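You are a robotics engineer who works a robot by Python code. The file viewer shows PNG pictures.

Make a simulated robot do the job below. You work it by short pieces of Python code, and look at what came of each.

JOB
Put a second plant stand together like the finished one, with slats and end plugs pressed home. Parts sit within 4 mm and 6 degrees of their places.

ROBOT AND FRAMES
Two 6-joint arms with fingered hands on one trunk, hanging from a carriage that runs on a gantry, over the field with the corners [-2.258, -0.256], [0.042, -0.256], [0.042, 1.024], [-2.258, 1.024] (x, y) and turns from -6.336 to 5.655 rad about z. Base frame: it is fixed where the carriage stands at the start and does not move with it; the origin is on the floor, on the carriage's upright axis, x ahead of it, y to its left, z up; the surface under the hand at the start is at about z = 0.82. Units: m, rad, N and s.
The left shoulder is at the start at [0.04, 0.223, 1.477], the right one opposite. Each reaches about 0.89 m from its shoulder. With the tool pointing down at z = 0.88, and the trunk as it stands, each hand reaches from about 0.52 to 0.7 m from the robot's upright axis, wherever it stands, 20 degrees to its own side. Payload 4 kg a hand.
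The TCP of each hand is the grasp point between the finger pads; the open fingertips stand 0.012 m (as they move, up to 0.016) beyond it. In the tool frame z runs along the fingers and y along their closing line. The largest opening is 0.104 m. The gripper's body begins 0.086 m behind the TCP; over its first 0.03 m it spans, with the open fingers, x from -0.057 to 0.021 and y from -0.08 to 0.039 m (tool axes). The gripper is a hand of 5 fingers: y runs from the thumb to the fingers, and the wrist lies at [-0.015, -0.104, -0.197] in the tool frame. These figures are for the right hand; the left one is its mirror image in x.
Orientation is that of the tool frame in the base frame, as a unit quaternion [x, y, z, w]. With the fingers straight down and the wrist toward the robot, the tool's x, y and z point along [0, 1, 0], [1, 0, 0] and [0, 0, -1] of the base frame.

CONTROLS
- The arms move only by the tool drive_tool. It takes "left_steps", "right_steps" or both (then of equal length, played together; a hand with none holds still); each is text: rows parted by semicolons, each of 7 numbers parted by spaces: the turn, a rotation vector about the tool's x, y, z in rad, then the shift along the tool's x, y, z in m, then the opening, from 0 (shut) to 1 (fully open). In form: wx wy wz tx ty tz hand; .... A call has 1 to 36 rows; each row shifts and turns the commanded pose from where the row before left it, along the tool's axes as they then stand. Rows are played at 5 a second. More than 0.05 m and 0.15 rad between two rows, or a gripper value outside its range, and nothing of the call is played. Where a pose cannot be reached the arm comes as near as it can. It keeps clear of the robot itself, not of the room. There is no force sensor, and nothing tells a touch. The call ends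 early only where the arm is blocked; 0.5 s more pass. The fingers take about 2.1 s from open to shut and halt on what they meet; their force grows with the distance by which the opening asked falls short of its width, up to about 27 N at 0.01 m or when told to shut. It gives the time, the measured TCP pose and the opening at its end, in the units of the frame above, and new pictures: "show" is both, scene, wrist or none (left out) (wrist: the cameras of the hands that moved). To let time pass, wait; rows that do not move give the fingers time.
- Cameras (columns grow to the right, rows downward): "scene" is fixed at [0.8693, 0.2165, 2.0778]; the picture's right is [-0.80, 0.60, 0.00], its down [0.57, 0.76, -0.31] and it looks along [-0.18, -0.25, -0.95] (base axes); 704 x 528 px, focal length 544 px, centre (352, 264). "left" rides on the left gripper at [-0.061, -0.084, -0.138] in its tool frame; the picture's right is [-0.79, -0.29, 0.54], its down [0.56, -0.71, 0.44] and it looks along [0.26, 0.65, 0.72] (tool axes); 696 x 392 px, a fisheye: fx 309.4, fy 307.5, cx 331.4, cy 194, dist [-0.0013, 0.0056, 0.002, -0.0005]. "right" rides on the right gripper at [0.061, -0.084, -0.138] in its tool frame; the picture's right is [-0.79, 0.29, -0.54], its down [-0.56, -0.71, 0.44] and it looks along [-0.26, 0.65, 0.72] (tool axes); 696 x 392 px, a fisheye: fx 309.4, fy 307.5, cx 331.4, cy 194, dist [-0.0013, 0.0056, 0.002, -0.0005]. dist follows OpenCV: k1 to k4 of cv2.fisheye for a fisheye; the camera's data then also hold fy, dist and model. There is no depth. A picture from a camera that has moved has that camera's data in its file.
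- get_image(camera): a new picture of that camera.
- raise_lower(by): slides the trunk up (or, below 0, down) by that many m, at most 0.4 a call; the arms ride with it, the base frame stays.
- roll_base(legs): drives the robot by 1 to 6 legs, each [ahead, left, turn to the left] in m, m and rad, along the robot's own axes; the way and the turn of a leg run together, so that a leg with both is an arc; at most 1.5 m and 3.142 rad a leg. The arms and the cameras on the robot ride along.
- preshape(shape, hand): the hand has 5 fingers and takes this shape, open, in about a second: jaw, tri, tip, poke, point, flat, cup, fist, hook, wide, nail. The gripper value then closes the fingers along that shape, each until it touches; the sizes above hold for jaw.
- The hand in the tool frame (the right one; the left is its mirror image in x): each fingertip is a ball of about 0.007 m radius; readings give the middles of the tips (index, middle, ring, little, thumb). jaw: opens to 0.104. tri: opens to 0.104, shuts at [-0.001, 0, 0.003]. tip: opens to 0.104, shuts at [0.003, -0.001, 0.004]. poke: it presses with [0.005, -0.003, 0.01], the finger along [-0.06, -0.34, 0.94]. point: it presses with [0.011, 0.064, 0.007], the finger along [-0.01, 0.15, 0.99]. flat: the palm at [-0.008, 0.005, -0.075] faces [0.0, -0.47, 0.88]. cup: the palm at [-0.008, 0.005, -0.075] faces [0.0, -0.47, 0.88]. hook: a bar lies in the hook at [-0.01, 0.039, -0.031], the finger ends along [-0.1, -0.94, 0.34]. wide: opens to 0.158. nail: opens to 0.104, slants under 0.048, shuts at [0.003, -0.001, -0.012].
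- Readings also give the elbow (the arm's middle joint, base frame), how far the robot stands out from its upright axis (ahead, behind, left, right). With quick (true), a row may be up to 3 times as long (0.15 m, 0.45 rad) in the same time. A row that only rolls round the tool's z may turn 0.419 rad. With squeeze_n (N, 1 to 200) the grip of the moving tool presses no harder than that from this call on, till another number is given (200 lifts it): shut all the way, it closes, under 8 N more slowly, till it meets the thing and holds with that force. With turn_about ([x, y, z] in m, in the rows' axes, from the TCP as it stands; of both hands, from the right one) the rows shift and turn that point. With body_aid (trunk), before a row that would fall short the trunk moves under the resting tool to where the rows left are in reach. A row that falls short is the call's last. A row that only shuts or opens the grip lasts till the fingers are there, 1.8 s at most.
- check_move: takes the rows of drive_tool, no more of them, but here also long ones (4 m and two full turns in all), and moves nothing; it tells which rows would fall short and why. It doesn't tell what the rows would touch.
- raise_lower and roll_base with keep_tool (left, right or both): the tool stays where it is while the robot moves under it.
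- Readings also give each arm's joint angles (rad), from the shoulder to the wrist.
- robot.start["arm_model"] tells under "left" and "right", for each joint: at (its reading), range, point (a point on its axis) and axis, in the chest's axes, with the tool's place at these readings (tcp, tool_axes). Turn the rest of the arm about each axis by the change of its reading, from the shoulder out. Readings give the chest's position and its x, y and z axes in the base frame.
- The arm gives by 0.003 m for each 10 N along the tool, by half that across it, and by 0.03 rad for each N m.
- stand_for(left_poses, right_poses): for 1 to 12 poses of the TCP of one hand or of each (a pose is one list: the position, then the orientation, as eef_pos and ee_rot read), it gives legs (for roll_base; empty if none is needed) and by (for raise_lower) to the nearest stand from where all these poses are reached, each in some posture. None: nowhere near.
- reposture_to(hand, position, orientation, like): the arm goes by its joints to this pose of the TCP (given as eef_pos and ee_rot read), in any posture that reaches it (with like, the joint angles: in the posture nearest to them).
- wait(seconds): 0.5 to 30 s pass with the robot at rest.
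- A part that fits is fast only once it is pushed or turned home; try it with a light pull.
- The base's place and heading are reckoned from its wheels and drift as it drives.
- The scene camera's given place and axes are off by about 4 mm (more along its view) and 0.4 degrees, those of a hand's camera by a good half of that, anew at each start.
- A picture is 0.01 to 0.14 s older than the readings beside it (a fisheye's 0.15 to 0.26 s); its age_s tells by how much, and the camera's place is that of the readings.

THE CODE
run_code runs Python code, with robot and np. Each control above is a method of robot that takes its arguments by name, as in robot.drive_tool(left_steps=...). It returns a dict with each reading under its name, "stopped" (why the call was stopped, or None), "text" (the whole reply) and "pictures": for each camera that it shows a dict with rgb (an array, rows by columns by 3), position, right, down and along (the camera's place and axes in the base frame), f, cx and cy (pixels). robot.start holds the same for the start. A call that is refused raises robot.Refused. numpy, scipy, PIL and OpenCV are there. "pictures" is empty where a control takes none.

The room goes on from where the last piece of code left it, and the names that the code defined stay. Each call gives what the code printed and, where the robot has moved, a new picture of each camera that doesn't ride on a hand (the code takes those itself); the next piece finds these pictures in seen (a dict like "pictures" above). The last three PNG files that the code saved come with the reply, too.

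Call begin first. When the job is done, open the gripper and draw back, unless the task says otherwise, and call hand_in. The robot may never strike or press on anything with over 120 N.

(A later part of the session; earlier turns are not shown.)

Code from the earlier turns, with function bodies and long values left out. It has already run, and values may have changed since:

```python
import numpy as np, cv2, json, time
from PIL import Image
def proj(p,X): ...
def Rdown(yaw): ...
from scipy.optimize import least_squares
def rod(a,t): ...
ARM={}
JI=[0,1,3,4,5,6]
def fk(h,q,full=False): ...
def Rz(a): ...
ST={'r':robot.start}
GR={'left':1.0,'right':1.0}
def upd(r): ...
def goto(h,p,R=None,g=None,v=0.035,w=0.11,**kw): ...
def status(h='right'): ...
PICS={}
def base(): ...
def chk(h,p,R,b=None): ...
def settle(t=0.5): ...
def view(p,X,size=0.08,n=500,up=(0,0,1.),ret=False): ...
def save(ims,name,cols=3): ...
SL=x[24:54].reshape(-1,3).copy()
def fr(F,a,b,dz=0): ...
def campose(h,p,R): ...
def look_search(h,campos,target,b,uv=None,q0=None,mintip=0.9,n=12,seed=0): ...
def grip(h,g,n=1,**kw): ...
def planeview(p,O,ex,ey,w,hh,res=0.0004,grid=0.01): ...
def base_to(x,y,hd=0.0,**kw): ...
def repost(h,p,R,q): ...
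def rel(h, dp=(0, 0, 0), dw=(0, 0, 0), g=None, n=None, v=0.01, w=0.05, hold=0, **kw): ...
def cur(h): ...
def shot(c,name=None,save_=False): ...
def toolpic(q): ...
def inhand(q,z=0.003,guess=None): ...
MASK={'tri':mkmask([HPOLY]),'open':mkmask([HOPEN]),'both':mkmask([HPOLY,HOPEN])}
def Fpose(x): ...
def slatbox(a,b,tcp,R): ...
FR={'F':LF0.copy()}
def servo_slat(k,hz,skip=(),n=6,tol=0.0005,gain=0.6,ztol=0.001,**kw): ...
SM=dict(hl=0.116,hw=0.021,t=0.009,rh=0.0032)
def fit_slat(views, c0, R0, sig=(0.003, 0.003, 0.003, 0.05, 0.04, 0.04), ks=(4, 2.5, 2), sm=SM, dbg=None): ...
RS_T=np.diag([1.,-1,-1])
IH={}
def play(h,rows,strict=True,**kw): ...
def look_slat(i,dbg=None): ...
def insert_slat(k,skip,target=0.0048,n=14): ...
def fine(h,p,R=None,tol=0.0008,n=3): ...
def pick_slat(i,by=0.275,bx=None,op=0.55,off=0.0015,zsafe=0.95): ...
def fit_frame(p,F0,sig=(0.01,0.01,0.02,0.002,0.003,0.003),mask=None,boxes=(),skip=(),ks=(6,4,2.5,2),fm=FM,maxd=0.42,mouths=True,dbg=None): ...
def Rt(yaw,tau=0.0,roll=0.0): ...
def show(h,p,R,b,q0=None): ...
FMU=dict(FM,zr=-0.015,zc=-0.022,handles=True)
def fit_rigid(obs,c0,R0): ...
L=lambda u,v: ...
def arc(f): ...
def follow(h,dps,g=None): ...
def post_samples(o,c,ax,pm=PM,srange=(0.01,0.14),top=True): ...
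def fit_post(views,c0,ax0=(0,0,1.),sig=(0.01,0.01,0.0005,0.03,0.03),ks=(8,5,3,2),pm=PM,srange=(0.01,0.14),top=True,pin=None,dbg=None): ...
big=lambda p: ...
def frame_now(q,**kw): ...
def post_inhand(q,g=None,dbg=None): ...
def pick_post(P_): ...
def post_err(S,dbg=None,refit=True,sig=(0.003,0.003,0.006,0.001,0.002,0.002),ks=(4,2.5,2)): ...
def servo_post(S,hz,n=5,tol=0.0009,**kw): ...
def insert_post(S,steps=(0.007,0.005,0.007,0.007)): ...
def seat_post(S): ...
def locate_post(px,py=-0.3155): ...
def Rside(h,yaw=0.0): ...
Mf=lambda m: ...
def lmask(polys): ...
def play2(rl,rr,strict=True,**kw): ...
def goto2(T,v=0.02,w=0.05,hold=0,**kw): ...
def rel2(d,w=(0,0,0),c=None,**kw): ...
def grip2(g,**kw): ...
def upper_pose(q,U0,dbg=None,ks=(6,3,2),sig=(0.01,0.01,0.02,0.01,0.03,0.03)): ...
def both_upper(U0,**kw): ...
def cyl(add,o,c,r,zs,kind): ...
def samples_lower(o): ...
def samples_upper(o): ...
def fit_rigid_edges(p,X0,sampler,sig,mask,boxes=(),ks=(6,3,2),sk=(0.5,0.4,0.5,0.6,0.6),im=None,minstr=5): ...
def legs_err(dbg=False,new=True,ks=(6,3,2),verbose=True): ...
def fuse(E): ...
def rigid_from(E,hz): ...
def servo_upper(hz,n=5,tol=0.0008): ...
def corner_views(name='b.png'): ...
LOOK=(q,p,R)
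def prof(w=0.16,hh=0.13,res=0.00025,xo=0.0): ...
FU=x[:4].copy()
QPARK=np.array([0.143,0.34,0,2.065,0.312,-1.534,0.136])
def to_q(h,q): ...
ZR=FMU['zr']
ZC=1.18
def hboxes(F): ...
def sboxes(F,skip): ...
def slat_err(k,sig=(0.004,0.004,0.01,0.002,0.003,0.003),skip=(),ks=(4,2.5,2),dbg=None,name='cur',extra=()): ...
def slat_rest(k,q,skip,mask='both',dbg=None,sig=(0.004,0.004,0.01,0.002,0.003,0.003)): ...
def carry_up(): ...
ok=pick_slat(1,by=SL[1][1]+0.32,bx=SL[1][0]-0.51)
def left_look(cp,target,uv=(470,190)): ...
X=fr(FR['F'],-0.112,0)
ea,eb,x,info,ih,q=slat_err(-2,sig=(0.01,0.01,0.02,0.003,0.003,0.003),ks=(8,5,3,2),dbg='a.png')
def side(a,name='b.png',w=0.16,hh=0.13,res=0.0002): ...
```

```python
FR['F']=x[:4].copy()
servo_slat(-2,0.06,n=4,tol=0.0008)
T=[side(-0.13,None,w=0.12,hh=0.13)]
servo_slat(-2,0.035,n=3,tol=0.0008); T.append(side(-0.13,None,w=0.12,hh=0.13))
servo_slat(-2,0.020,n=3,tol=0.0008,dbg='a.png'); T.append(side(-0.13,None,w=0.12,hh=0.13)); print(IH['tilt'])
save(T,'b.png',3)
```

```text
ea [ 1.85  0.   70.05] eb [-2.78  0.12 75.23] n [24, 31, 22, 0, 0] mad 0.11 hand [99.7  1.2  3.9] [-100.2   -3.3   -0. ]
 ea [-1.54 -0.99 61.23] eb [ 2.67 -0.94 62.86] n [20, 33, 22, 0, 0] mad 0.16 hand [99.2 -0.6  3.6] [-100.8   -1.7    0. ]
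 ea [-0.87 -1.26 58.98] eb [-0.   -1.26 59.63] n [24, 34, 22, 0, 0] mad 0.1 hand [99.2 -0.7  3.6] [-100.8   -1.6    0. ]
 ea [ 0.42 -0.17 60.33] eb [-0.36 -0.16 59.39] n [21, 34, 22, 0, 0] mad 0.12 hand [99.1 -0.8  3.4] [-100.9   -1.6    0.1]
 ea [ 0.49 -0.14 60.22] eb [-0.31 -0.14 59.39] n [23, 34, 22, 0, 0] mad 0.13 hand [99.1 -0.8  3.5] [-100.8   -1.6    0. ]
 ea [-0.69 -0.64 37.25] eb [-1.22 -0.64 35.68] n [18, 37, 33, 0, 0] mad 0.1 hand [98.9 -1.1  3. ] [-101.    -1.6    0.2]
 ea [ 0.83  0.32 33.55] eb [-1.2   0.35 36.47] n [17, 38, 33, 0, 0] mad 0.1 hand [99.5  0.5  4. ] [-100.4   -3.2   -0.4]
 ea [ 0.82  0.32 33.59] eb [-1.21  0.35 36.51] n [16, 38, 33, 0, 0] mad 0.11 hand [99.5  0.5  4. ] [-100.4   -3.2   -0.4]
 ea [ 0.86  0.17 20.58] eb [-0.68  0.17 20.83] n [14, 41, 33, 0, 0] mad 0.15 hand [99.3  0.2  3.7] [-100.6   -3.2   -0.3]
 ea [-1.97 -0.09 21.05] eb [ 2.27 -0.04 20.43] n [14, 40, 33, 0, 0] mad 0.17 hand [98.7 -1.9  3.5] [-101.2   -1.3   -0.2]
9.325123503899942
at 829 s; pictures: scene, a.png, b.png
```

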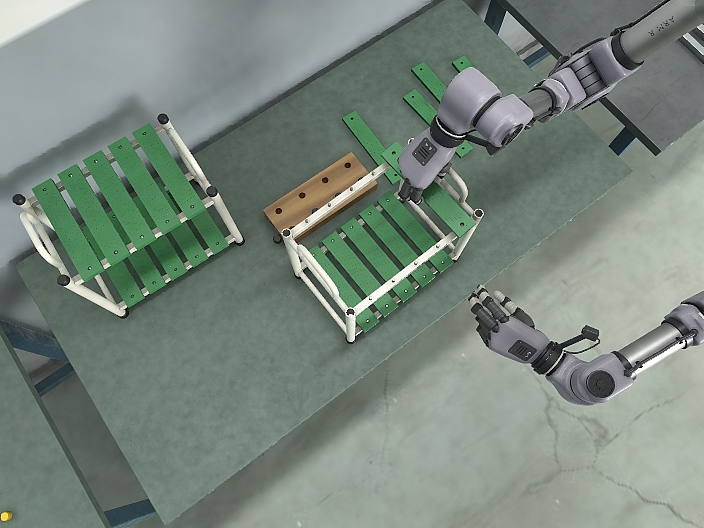

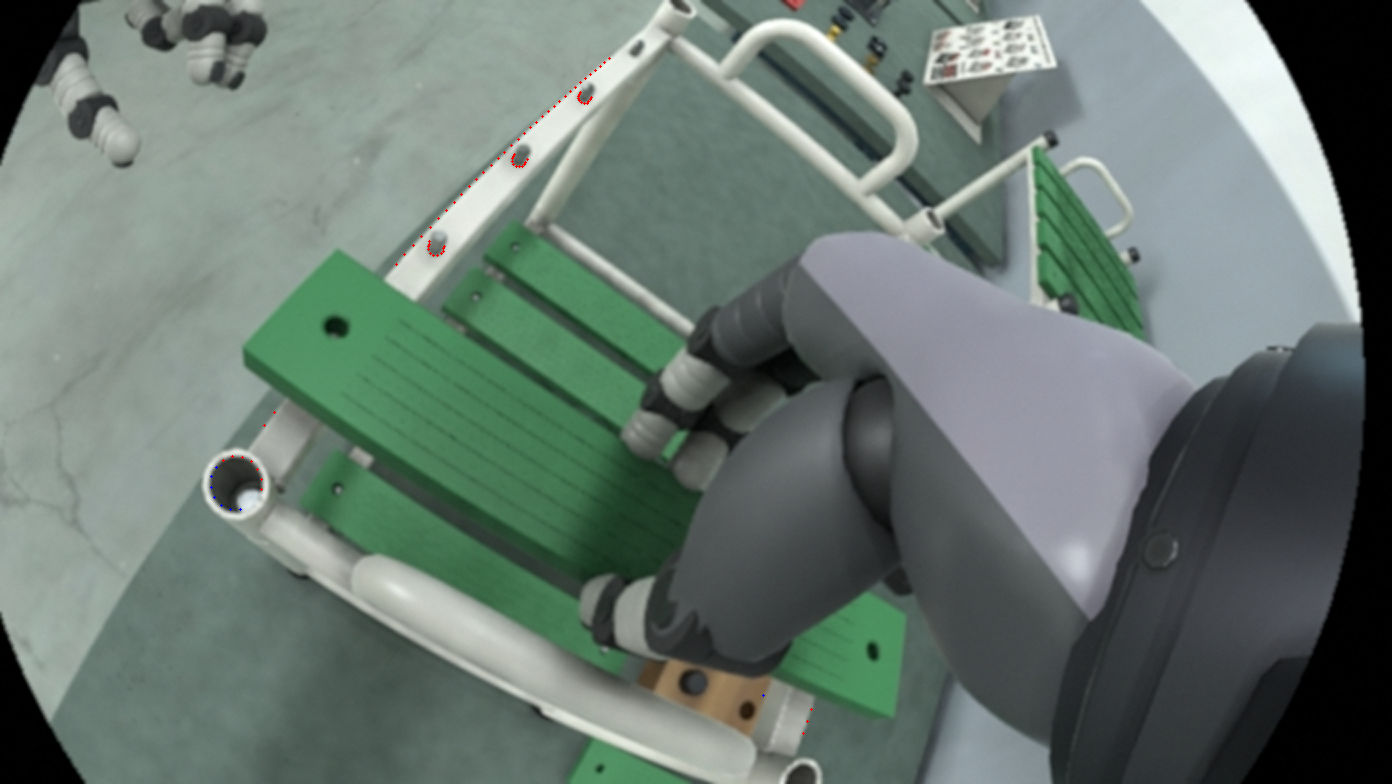

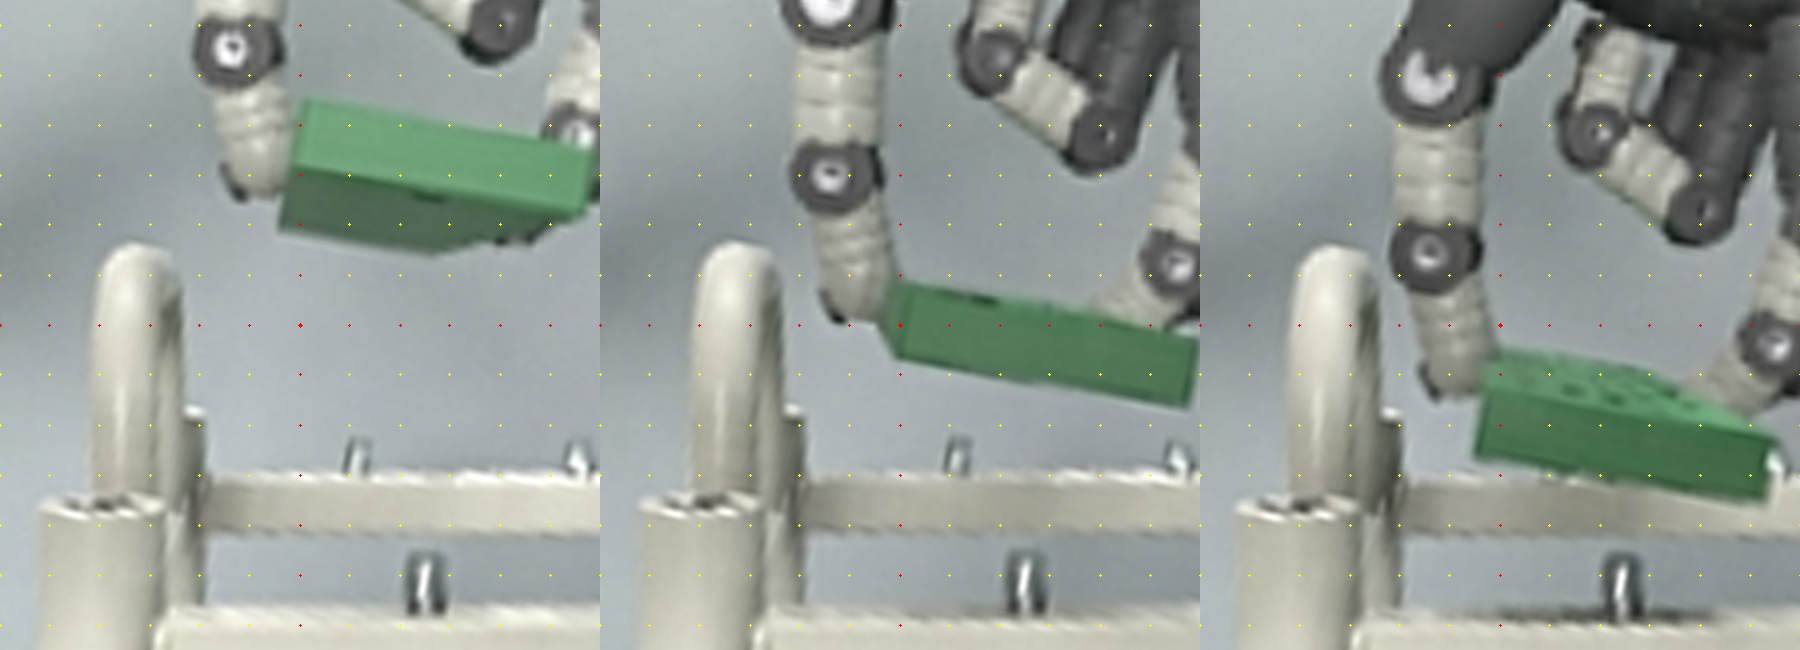

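```python
ok=servo_slat(-2,0.0118,n=10,tol=0.0007,dbg='a.png'); print(ok,IH['tilt'])
side(-0.13,w=0.12,hh=0.10)
```

```text
ea [-1.96 -0.07 21.  ] eb [ 2.28 -0.02 20.46] n [14, 40, 33, 0, 0] mad 0.17 hand [98.8 -1.9  3.5] [-101.2   -1.3   -0.3]
 ea [ 0.42 -0.22 13.17] eb [ 1.02 -0.22 12.64] n [14, 40, 33, 0, 0] mad 0.14 hand [98.6 -2.1  3.2] [-101.3   -1.3   -0.2]
 ea [ 1.   -0.09 11.84] eb [-0.35 -0.09 11.6 ] n [15, 41, 33, 0, 0] mad 0.16 hand [99.  -0.8  3.7] [-101.    -2.2   -0.2]
 ea [ 0.6   0.84 11.96] eb [-0.91  0.84 12.03] n [15, 40, 33, 0, 0] mad 0.18 hand [99.  -0.8  3.7] [-101.    -2.2   -0.1]
 ea [ 0.26 -0.78 12.43] eb [-1.23 -0.77 12.04] n [15, 40, 33, 0, 0] mad 0.15 hand [99.  -0.8  3.7] [-101.    -2.2   -0.2]
 ea [-0.2  -0.12 10.98] eb [ 0.11 -0.12 12.44] n [14, 41, 33, 0, 0] mad 0.18 hand [99.  -0.7  3.8] [-100.9   -2.2   -0.2]
True 9.022214719603179
at 834 s; pictures: scene, a.png, b.png
```

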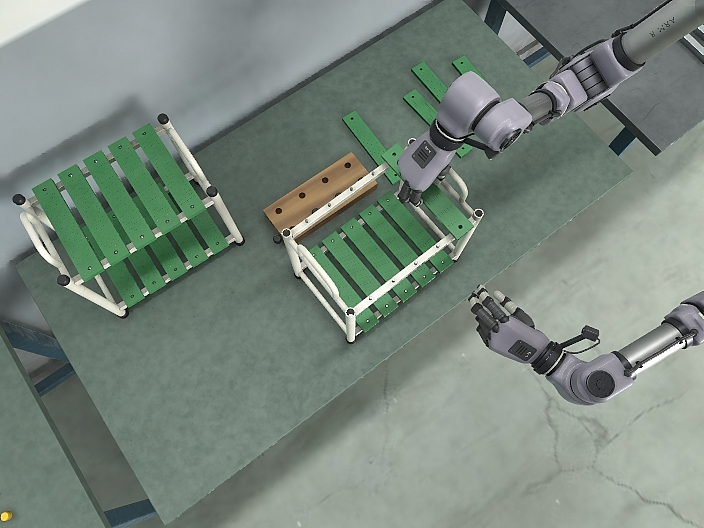

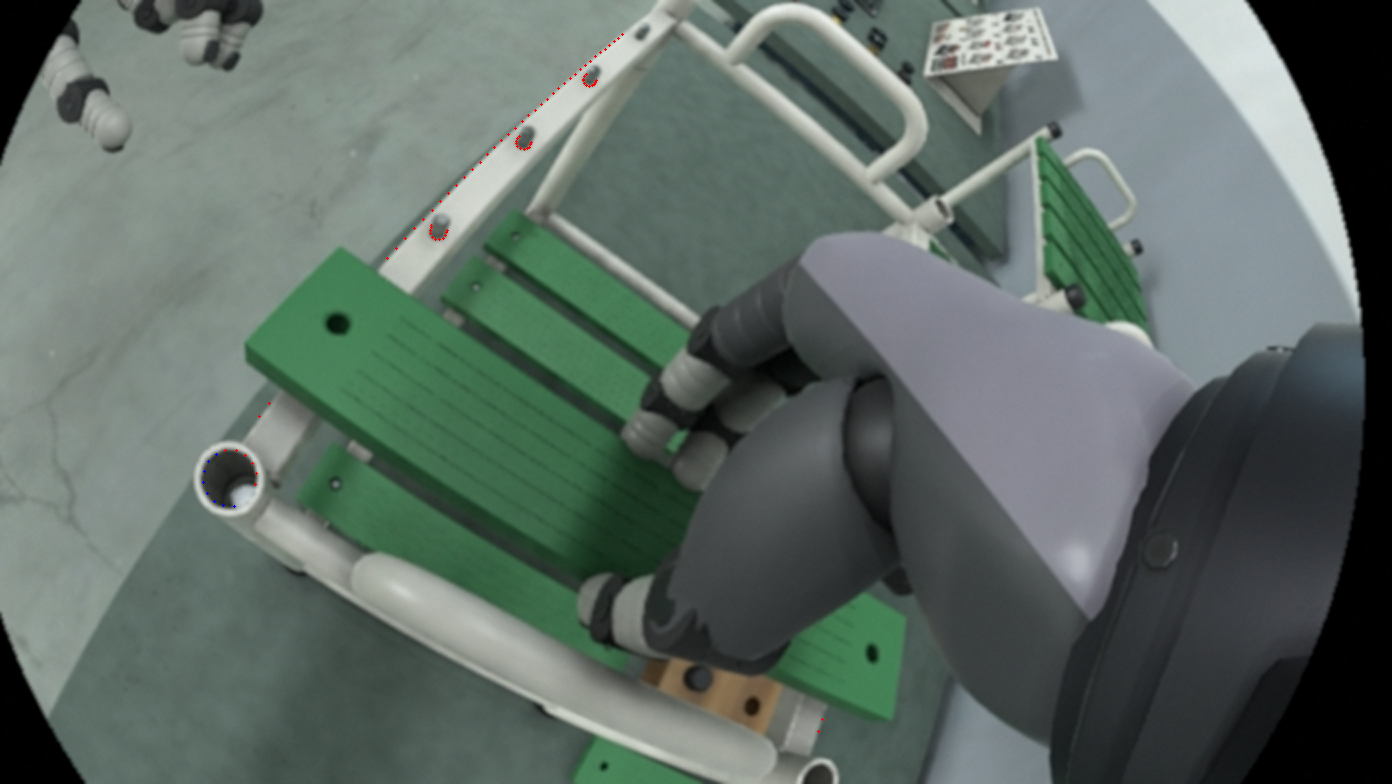

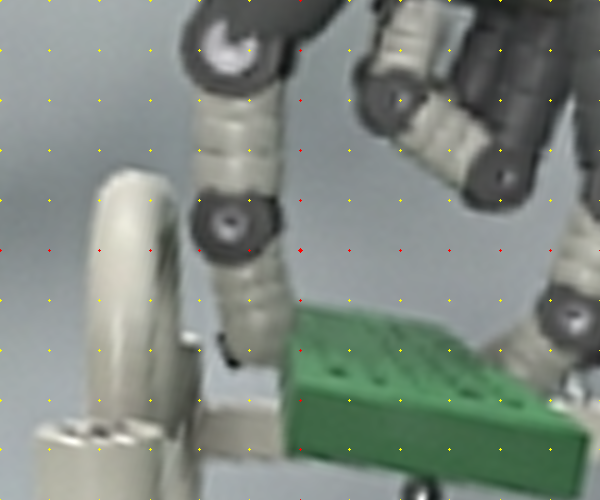

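```python
ok=insert_slat(-2,()); print(ok,IH['tilt'])
ql=shot('left','cl'); F=FR['F']
save([side(-0.13,None,w=0.12,hh=0.10),view(PICS['cur'],fr(F,-0.112,0.1,-0.004),0.04,500),view(PICS['cur'],fr(F,-0.112,-0.1,-0.004),0.06,500)],'b.png') if False else None
im=side(-0.12,None,w=0.12,hh=0.12,res=0.00024)
save([im,view(PICS['cur'],fr(F,-0.112,0.1,-0.002),0.04,500),view(PICS['cur'],fr(F,-0.112,-0.1,-0.002),0.06,500)],'b.png')
```

```text
peek ea [ 0.31  0.08 10.46] eb [ 0.5   0.08 11.87] n [14, 40, 33, 0, 0] hand [99.  -0.8  3.7] [-101.    -2.2   -0.2] tcp [ 0.4744 -0.07    1.1086] open 0.0346
 peek ea [0.22 0.02 8.75] eb [ 0.37  0.03 10.51] n [15, 40, 33, 0, 0] hand [99.  -0.8  3.7] [-101.    -2.2   -0.2] tcp [ 0.4736 -0.0707  1.1061] open 0.0346
 peek ea [0.18 0.15 7.37] eb [0.18 0.16 9.02] n [15, 40, 34, 0, 0] hand [99.  -0.7  3.8] [-100.9   -2.2   -0.2] tcp [ 0.4741 -0.0698  1.1054] open 0.0346
 peek ea [0.12 0.25 6.04] eb [0.16 0.26 8.03] n [15, 40, 38, 0, 0] hand [99.1 -0.6  3.9] [-100.9   -2.3   -0.2] tcp [ 0.4738 -0.0704  1.1034] open 0.0346
 peek ea [-0.04  0.46  3.57] eb [-0.19  0.47  5.74] n [15, 42, 42, 0, 0] hand [99.1 -0.6  4. ] [-100.8   -2.2   -0.2] tcp [ 0.4738 -0.07    1.1012] open 0.0346
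True 9.5140719081022
at 838 s; pictures: scene, b.png
```

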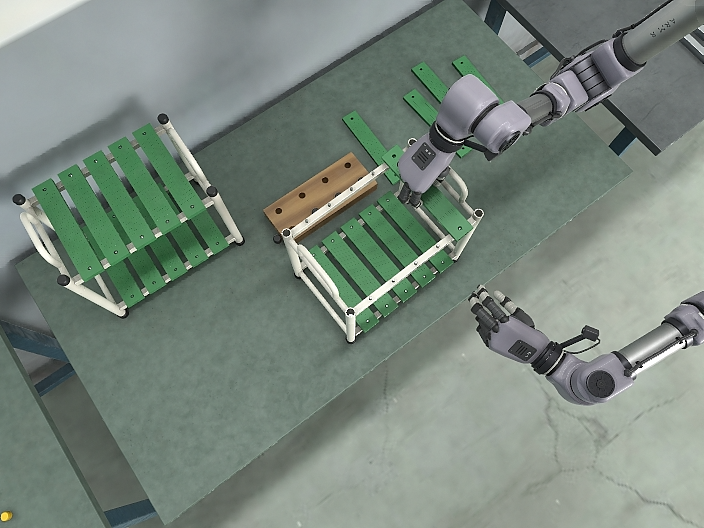

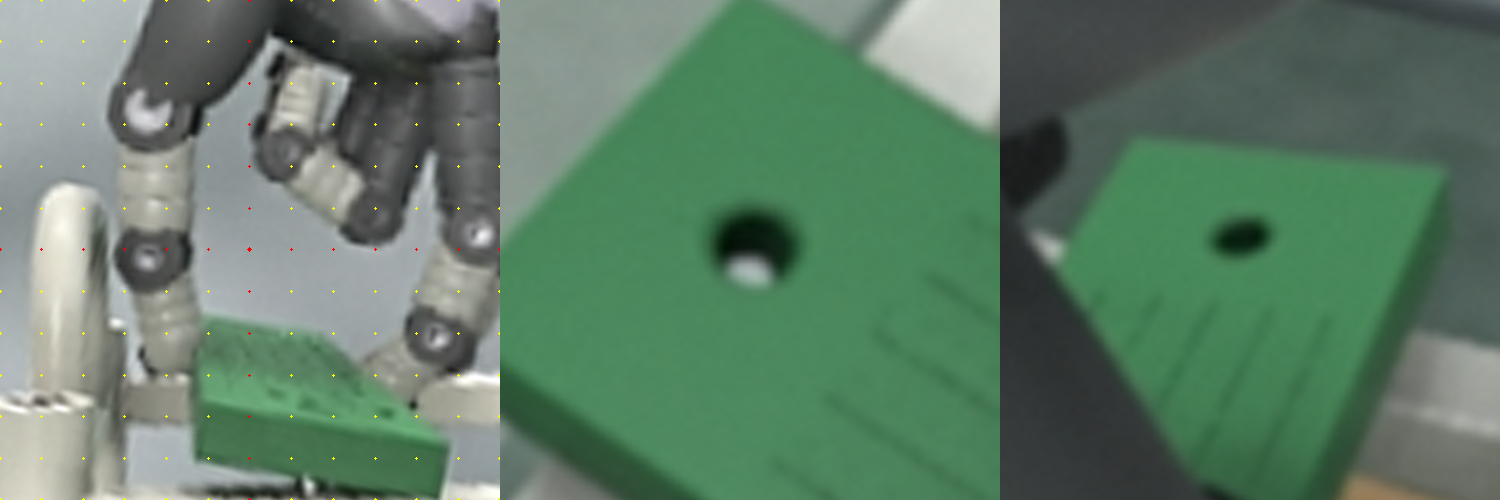

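```python
grip('right',0.43); settle()
rel('right',(0.001,0,0.012),v=0.004); rel('right',(0.008,0,0.03),v=0.01); settle()
q=shot('right','rest'); A,B=slat_rest(-2,q,(-2,))
im=side(-0.12,None,w=0.12,hh=0.12,res=0.00024)
save([im,view(q,fr(F,-0.112,0.1,-0.005),0.04,500),view(q,fr(F,-0.112,-0.1,-0.005),0.06,500)],'b.png')
```

```text
rest -2 [-0.58 -0.1   1.71] [-0.18 -0.09  0.57] [13, 43, 44, 16, 0] [[(26, -0.94), (44, -0.01), None, None]]
at 843 s; pictures: scene, b.png
```

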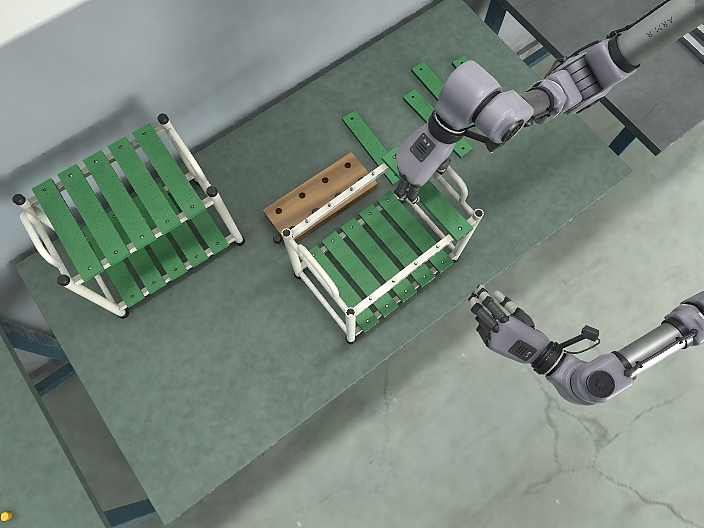

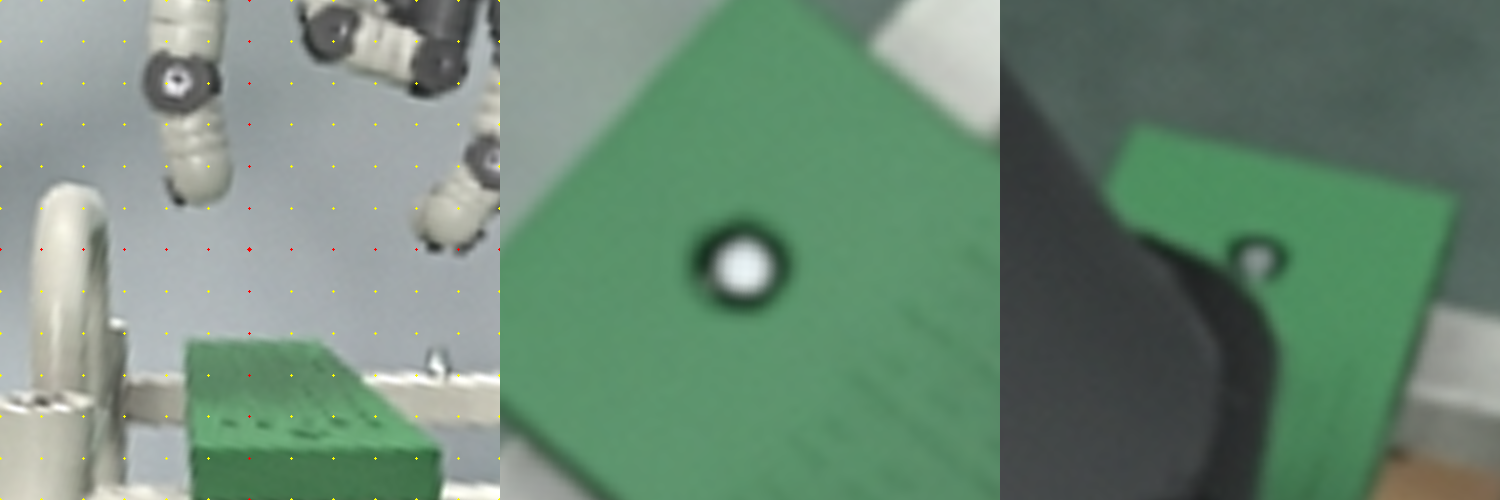

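```python
def press_slat(k,depth=0.012,look=False):
    F=FR['F']; X=fr(F,k*0.056,0,ZR+0.0102); p=cur('right')[0]
    goto('right',(X[0],X[1],X[2]+0.07),Rdown(F[2])) if p[2]>X[2]+0.03 else None
    grip('right',0.0,squeeze_n=15); out=[]; ims=[]
    if look: ims.append(prof(0.14,0.13,0.00025))
    for b_ in (0.087,-0.087):
        X=fr(F,k*0.056,b_,ZR+0.0102)
        goto('right',X+[0,0,0.065],Rdown(F[2])); settle(); fine('right',X+[0,0,0.055],Rdown(F[2]),tol=0.0015,n=2)
        goto('right',X+[0,0,0.0225],Rdown(F[2]),v=0.015)
        p=cur('right')[0]; rel('right',X+[0,0,0.0105-depth]-p,n=6,hold=2); out.append(np.round((cur('right')[0]-X)*1000,1))
        if look: ims.append(cv2.resize(side(k*0.056,None,w=0.14,hh=0.13,res=0.00025),(560,520)))
        rel('right',(0,0,depth+0.01),n=3); goto('right',X+[0,0,0.065],Rdown(F[2]),v=0.02)
    print(' pressed',out)
    if look: save(ims,'b.png',3)
rel('right',(0,0,0.025),v=0.015)
press_slat(-2,look=True)
```

```text
pressed [array([ 4.3, -1.8, 10.2]), array([4.6, 0.3, 9. ])]
at 864 s; pictures: scene, b.png
```

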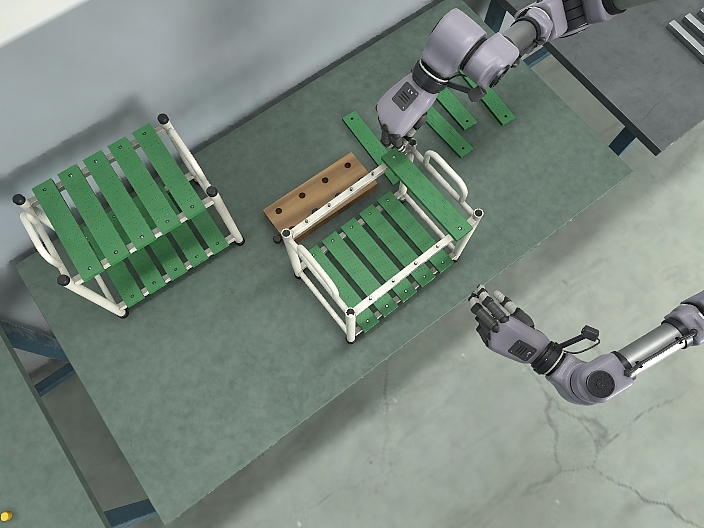

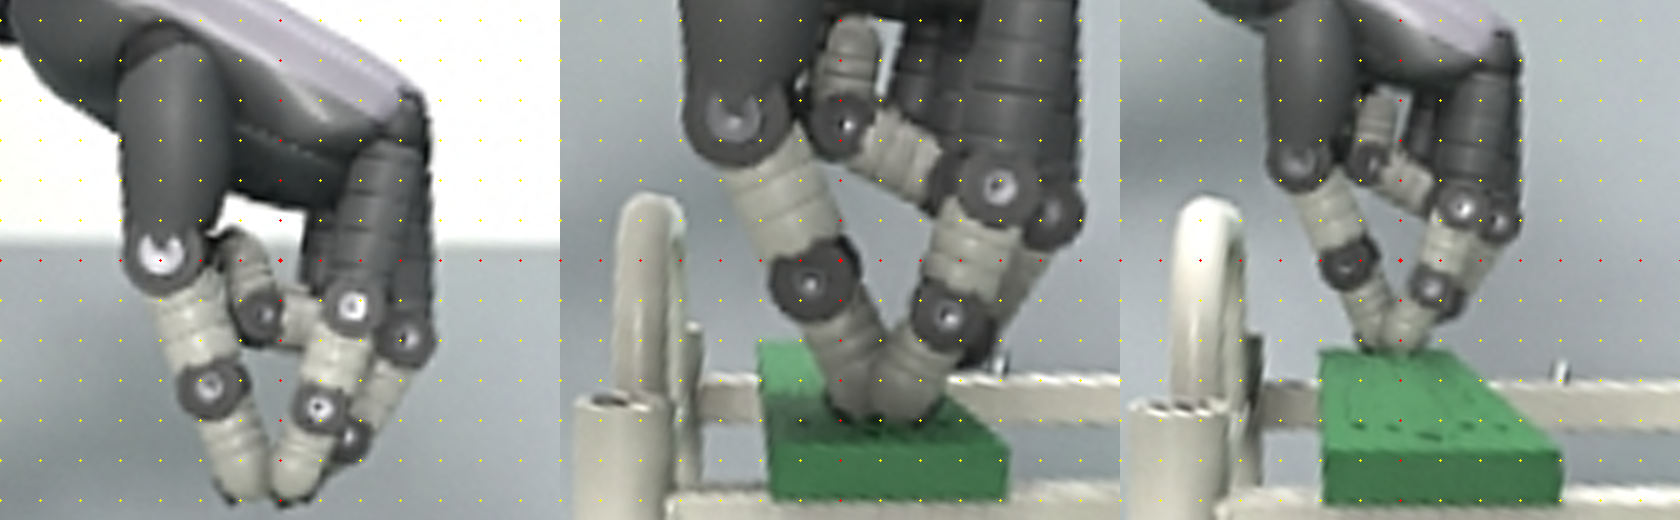

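```python
carry_up(); to_q('left',QPARK)
goto('right',(0.47,-0.05,ZC),Rdown(0))
s=SL[4]; base_to(s[0]-0.51,s[1]+0.32); settle()
upd(robot.preshape(shape='tip',hand='right')); GR['right']=1.0
grip('right',0.37); settle(); ft=np.array(ST['r']['right_fingertips']); print(ST['r']['right_opening'],ft[0],ft[4])
grip('right',0.55); settle(); ft=np.array(ST['r']['right_fingertips']); print(ST['r']['right_opening'],ft[0],ft[4])
goto('right',(s[0],s[1],0.95),Rdown(s[2])); goto('right',(s[0],s[1],0.90),Rdown(s[2])); settle()
c,yaw=look_slat(4,dbg='a.png'); status('right')
```

```text
0.0365 [0.0083 0.0259 0.0055] [ 0.0004 -0.0268  0.003 ]
0.0561 [0.0088 0.0339 0.0048] [-0.0001 -0.0372  0.0034]
goto off by [ 0.0004 -0.003  -0.0004] 0.003007911299094626
 slat 4 at [ 0.048  -0.2926  0.8299] yaw -0.0784 vs [-0.0002  0.0001 -0.0009] 0.0019 [[(16, -0.14), (63, 0.02), (22, -0.07), (4, -1.16)]]
t 880.9 right [ 0.0481 -0.2959  0.8997] z [ 0.0015 -0.0041 -1.    ] y [ 0.9967 -0.0814  0.0019] open 0.0561 q [0.099, 0.108, 0.0, 1.342, 0.059, -0.796, 0.075] base [-0.4648, 0.0327, -0.006] chest [-0.4615, 0.0331, 1.5006]
at 881 s; pictures: scene, a.png
```

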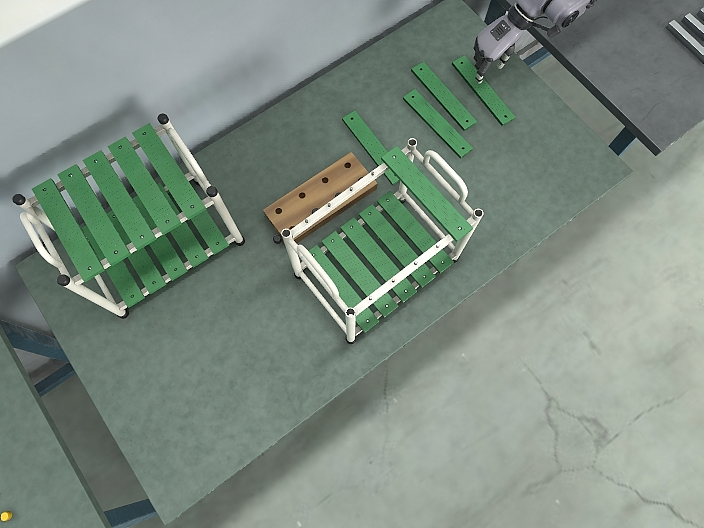

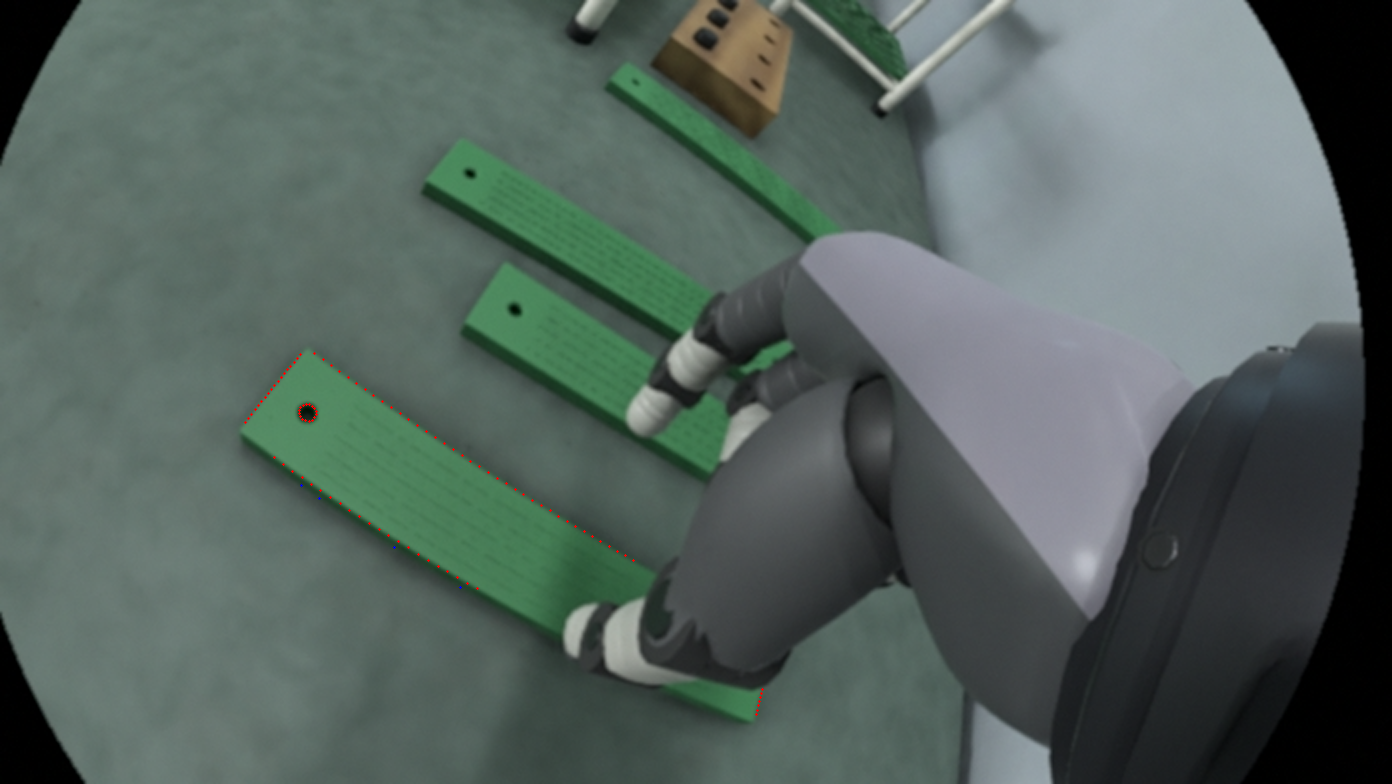

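```python
R=Rt(yaw-0.149,0.04); pc=np.array([0.0043,-0.001,0.0]); P_=np.array([c[0],c[1],0])-R@pc
goto('right',(P_[0],P_[1],0.89),R); settle(); fine('right',(P_[0],P_[1],0.89),R)
goto('right',(P_[0],P_[1],0.848),R,v=0.015); settle(); fine('right',(P_[0],P_[1],0.847),R)
rel('right',(0,0,0.8335-cur('right')[0][2]),v=0.005); settle()
dz=0.8328-cur('right')[0][2]
if abs(dz)>0.0006: rel('right',(0,0,dz)); settle()
print(' at',cur('right')[0]-[P_[0],P_[1],0])
grip('right',0.0,squeeze_n=15); settle()
rel('right',(0,0,0.015),v=0.005); settle()
IH['guess']=[(0.0043+0.0989,-0.001-0.0148,0.0025),(0.0043-0.0989,-0.001+0.0148,0.0025)]
for i in range(3):
    q=shot('right','held'); a,b_,inf=inhand(q,guess=IH['guess'])
    print(' held',np.round(a*1000,1),np.round(b_*1000,1),'open',ST['r']['right_opening'],'score',round(inf[2]),round(inf[3]),np.round(q['tcp']+q['R']@a,4),np.round(q['tcp']+q['R']@b_,4))
    settle(2.0)
print(ST['r']['right_fingertips'])
Image.fromarray(big(PICS['held'])).save('a.png')
```

```text
at [-0.0002  0.0004  0.8328]
 held [100.6 -24.5   2.3] [-95.8  13.2   2.3] open 0.0329 score 115 56 [ 0.0455 -0.1926  0.8441] [ 0.0383 -0.3925  0.8447]
 held [102.  -21.7   2.8] [-95.4  10.9   2.8] open 0.0332 score 107 67 [ 0.0486 -0.1919  0.8437] [ 0.0361 -0.3915  0.844 ]
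 held [102.  -21.7   2.8] [-95.4  11.    2.8] open 0.0332 score 113 71 [ 0.049  -0.1918  0.8439] [ 0.0366 -0.3915  0.8442]
[[0.0062, 0.0196, 0.0035], [-0.0102, -0.0027, -0.0578], [-0.0276, -0.005, -0.0663], [-0.0427, -0.0062, -0.0706], [0.0005, -0.0303, 0.0033]]
at 902 s; pictures: scene, a.png
```

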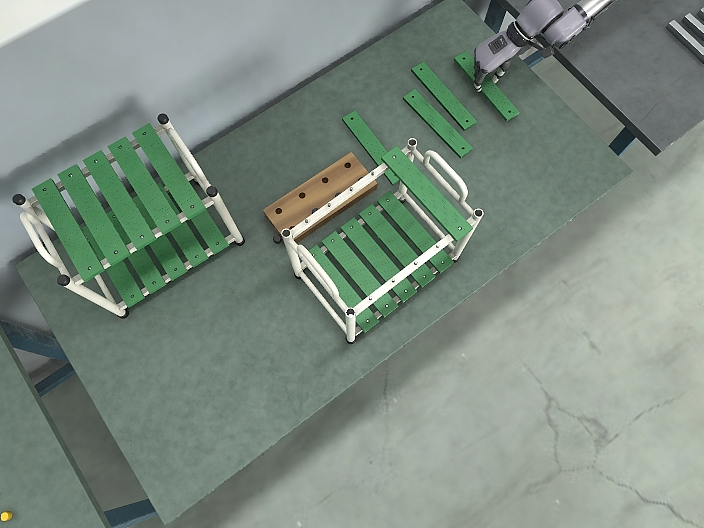

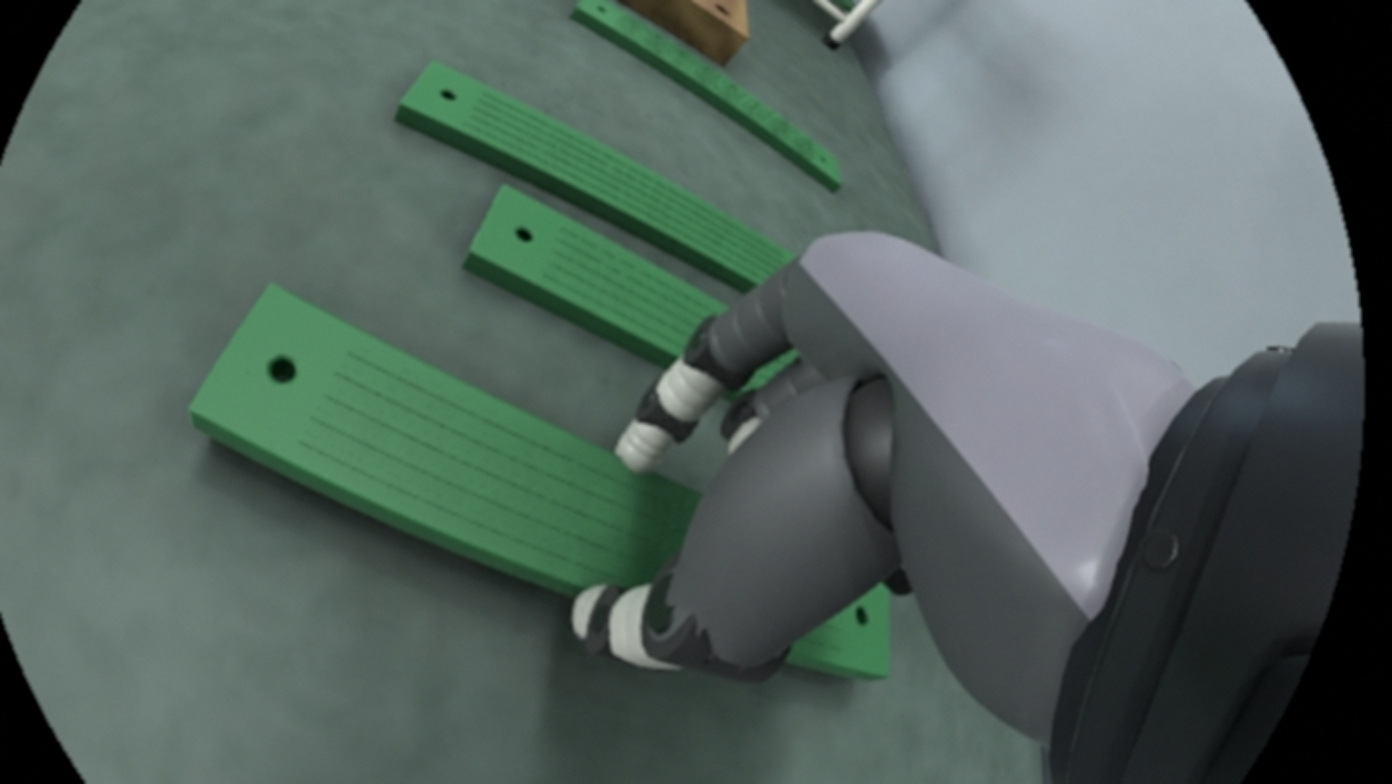

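```python
def held_fit(dbg=None):
    q=shot('right','held'); t=toolpic(q); a,b,inf=inhand(q,guess=IH['guess']); yaw=np.arctan2((a-b)[1],(a-b)[0])
    cs,Rs,si,sd=fit_slat([(t,MASK[IH['mask']],(),1.0)],(a+b)/2,Rz(yaw)@RS_T,sig=(0.003,0.003,0.003,0.06,0.04,0.04),dbg=dbg)
    print(' cs',np.round(cs*1000,1),'yaw %.3f pitch %.3f roll %.3f'%(np.arctan2(Rs[1,0],Rs[0,0]),Rs[2,0],Rs[2,1]),'open',ST['r']['right_opening'],si,np.round(sd,4))
    return cs,Rs
IH['guess']=[(0.102,-0.0217,0.0025),(-0.0954,0.011,0.0025)]
held_fit()
for i in range(2):
    play('right',[[0,0,0,0,0,-0.025,0],[0,0,0,0,0,0.025,0],[0,0,0,0,0,-0.025,0],[0,0,0,0.02,0,0,0],[0,0,0,-0.02,0,0,0],[0,0,0,0,0,0.025,0]]); settle(2.0)
    cs,Rs=held_fit('a.png')
status('right'); print(ST['r']['right_fingertips'])
```

```text
cs [ 2.9 -5.3  2.1] yaw -0.168 pitch -0.008 roll -0.031 open 0.0332 [[(32, -0.13), (59, 0.09), (36, -0.19), (36, 0.41)]] [0.0002 0.0001 0.0002 0.0062 0.0031 0.0015]
 cs [ 2.8 -5.4  2. ] yaw -0.166 pitch -0.011 roll -0.035 open 0.0332 [[(32, -0.12), (59, 0.13), (36, -0.16), (36, 0.41)]] [0.0002 0.0001 0.0002 0.0061 0.0031 0.0015]
 cs [ 2.4 -5.   2. ] yaw -0.180 pitch -0.010 roll -0.044 open 0.0327 [[(32, -0.02), (58, 0.1), (35, -0.18), (37, 0.38)]] [0.0002 0.0001 0.0002 0.0064 0.0033 0.0015]
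t 909.5 right [ 0.0478 -0.297   0.8502] z [ 0.0416 -0.0044 -0.9991] y [ 0.9736 -0.2244  0.0415] open 0.0327 q [0.131, 0.068, 0.0, 1.089, -0.15, -0.553, 0.34] base [-0.4648, 0.0327, -0.006] chest [-0.4615, 0.0331, 1.5006]
[[0.0062, 0.0196, 0.0035], [-0.0102, -0.0027, -0.0578], [-0.0276, -0.005, -0.0663], [-0.0427, -0.0062, -0.0706], [-0.0011, -0.0307, 0.0023]]
at 909 s; pictures: scene, a.png
```

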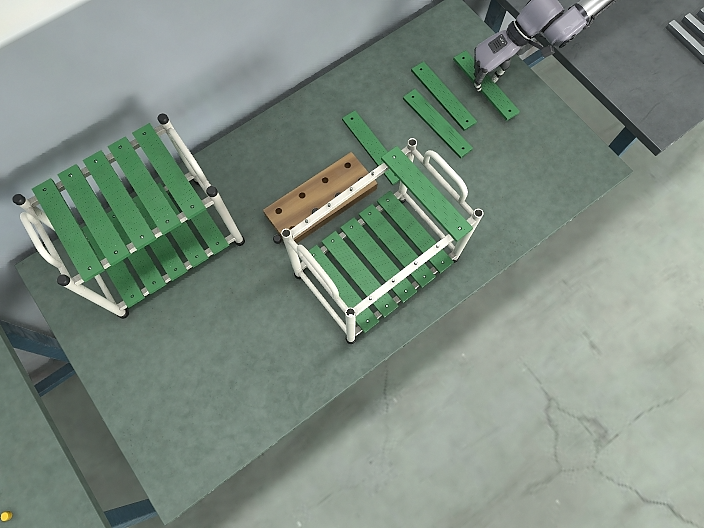

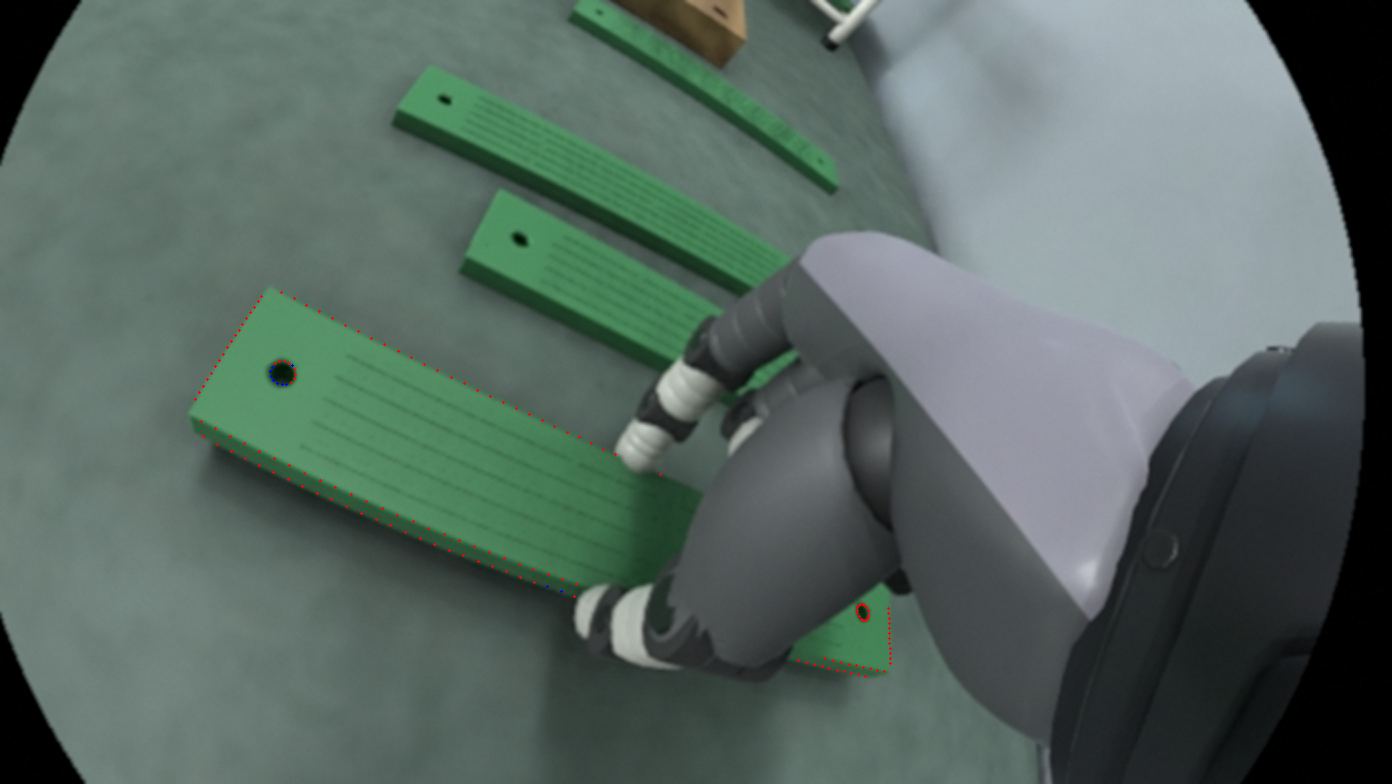

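```python
carry_up()
def Rhand_for(phi,Rs):
    F=FR['F']; Rw=Rz(F[2])@rod(np.array([0,1.,0]),phi)@Rz(np.pi/2); return Rw@Rs.T
Rh=Rhand_for(np.radians(-7.5),Rs); print(Rh)
goto('right',cur('right')[0],Rh)
base_to(0.04,0.275); settle(); status('right')
cs,Rs=held_fit(); Rh=Rhand_for(np.radians(-7.5),Rs)
X=fr(FR['F'],0.112-0.004,0,ZR+0.08); goto('right',X-Rh@cs,Rh); settle()
left_look((0.66,0.30,1.13),(0.71,-0.07,1.12))
ea,eb,x,info,ih,q=slat_err(2,sig=(0.01,0.01,0.02,0.003,0.003,0.003),skip=(-2,),ks=(8,5,3,2),dbg='a.png'); print(ea,eb,x,info,IH['tilt'])
side(0.12);
```

```text
goto off by [-0.0021  0.0016 -0.0043] 0.001188450385885361
[[ 0.1495  0.9733  0.1744]
 [ 0.9885 -0.1511 -0.0046]
 [ 0.0219  0.1731 -0.9847]]
t 916.6 right [ 0.5352 -0.058   1.178 ] z [ 0.1755 -0.0079 -0.9845] y [ 0.9728 -0.1523  0.1746] open 0.0324 q [0.134, 0.197, 0.0, 2.14, 0.059, -1.459, 0.232] base [0.0286, 0.2713, -0.005] chest [0.0269, 0.271, 1.5007]
 cs [ 3.2 -4.4  2.7] yaw -0.155 pitch -0.008 roll -0.037 open 0.0324 [[(32, 0.14), (59, 0.07), (38, -0.09), (20, 0.22)]] [0.0002 0.0001 0.0002 0.006  0.0031 0.0015]
look [ 0.79 -0.2   0.    0.45  1.3  -1.29  1.03] [0.603 0.152 1.098] [0.66  0.312 1.13 ]
[-0.0034 -0.0019  0.0724] [-0.0022 -0.0019  0.0726] [ 0.5823 -0.0672  0.0326  1.0998  0.0007 -0.0002] {'n': [0, 41, 22, 0, 0], 'med': [None, -0.06, -0.05, None, None], 'mad': 0.09, 'sd': array([0.0003, 0.0002, 0.0018, 0.0004, 0.0026, 0.0029])} -6.978368158325262
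at 922 s; pictures: scene, a.png, b.png
```

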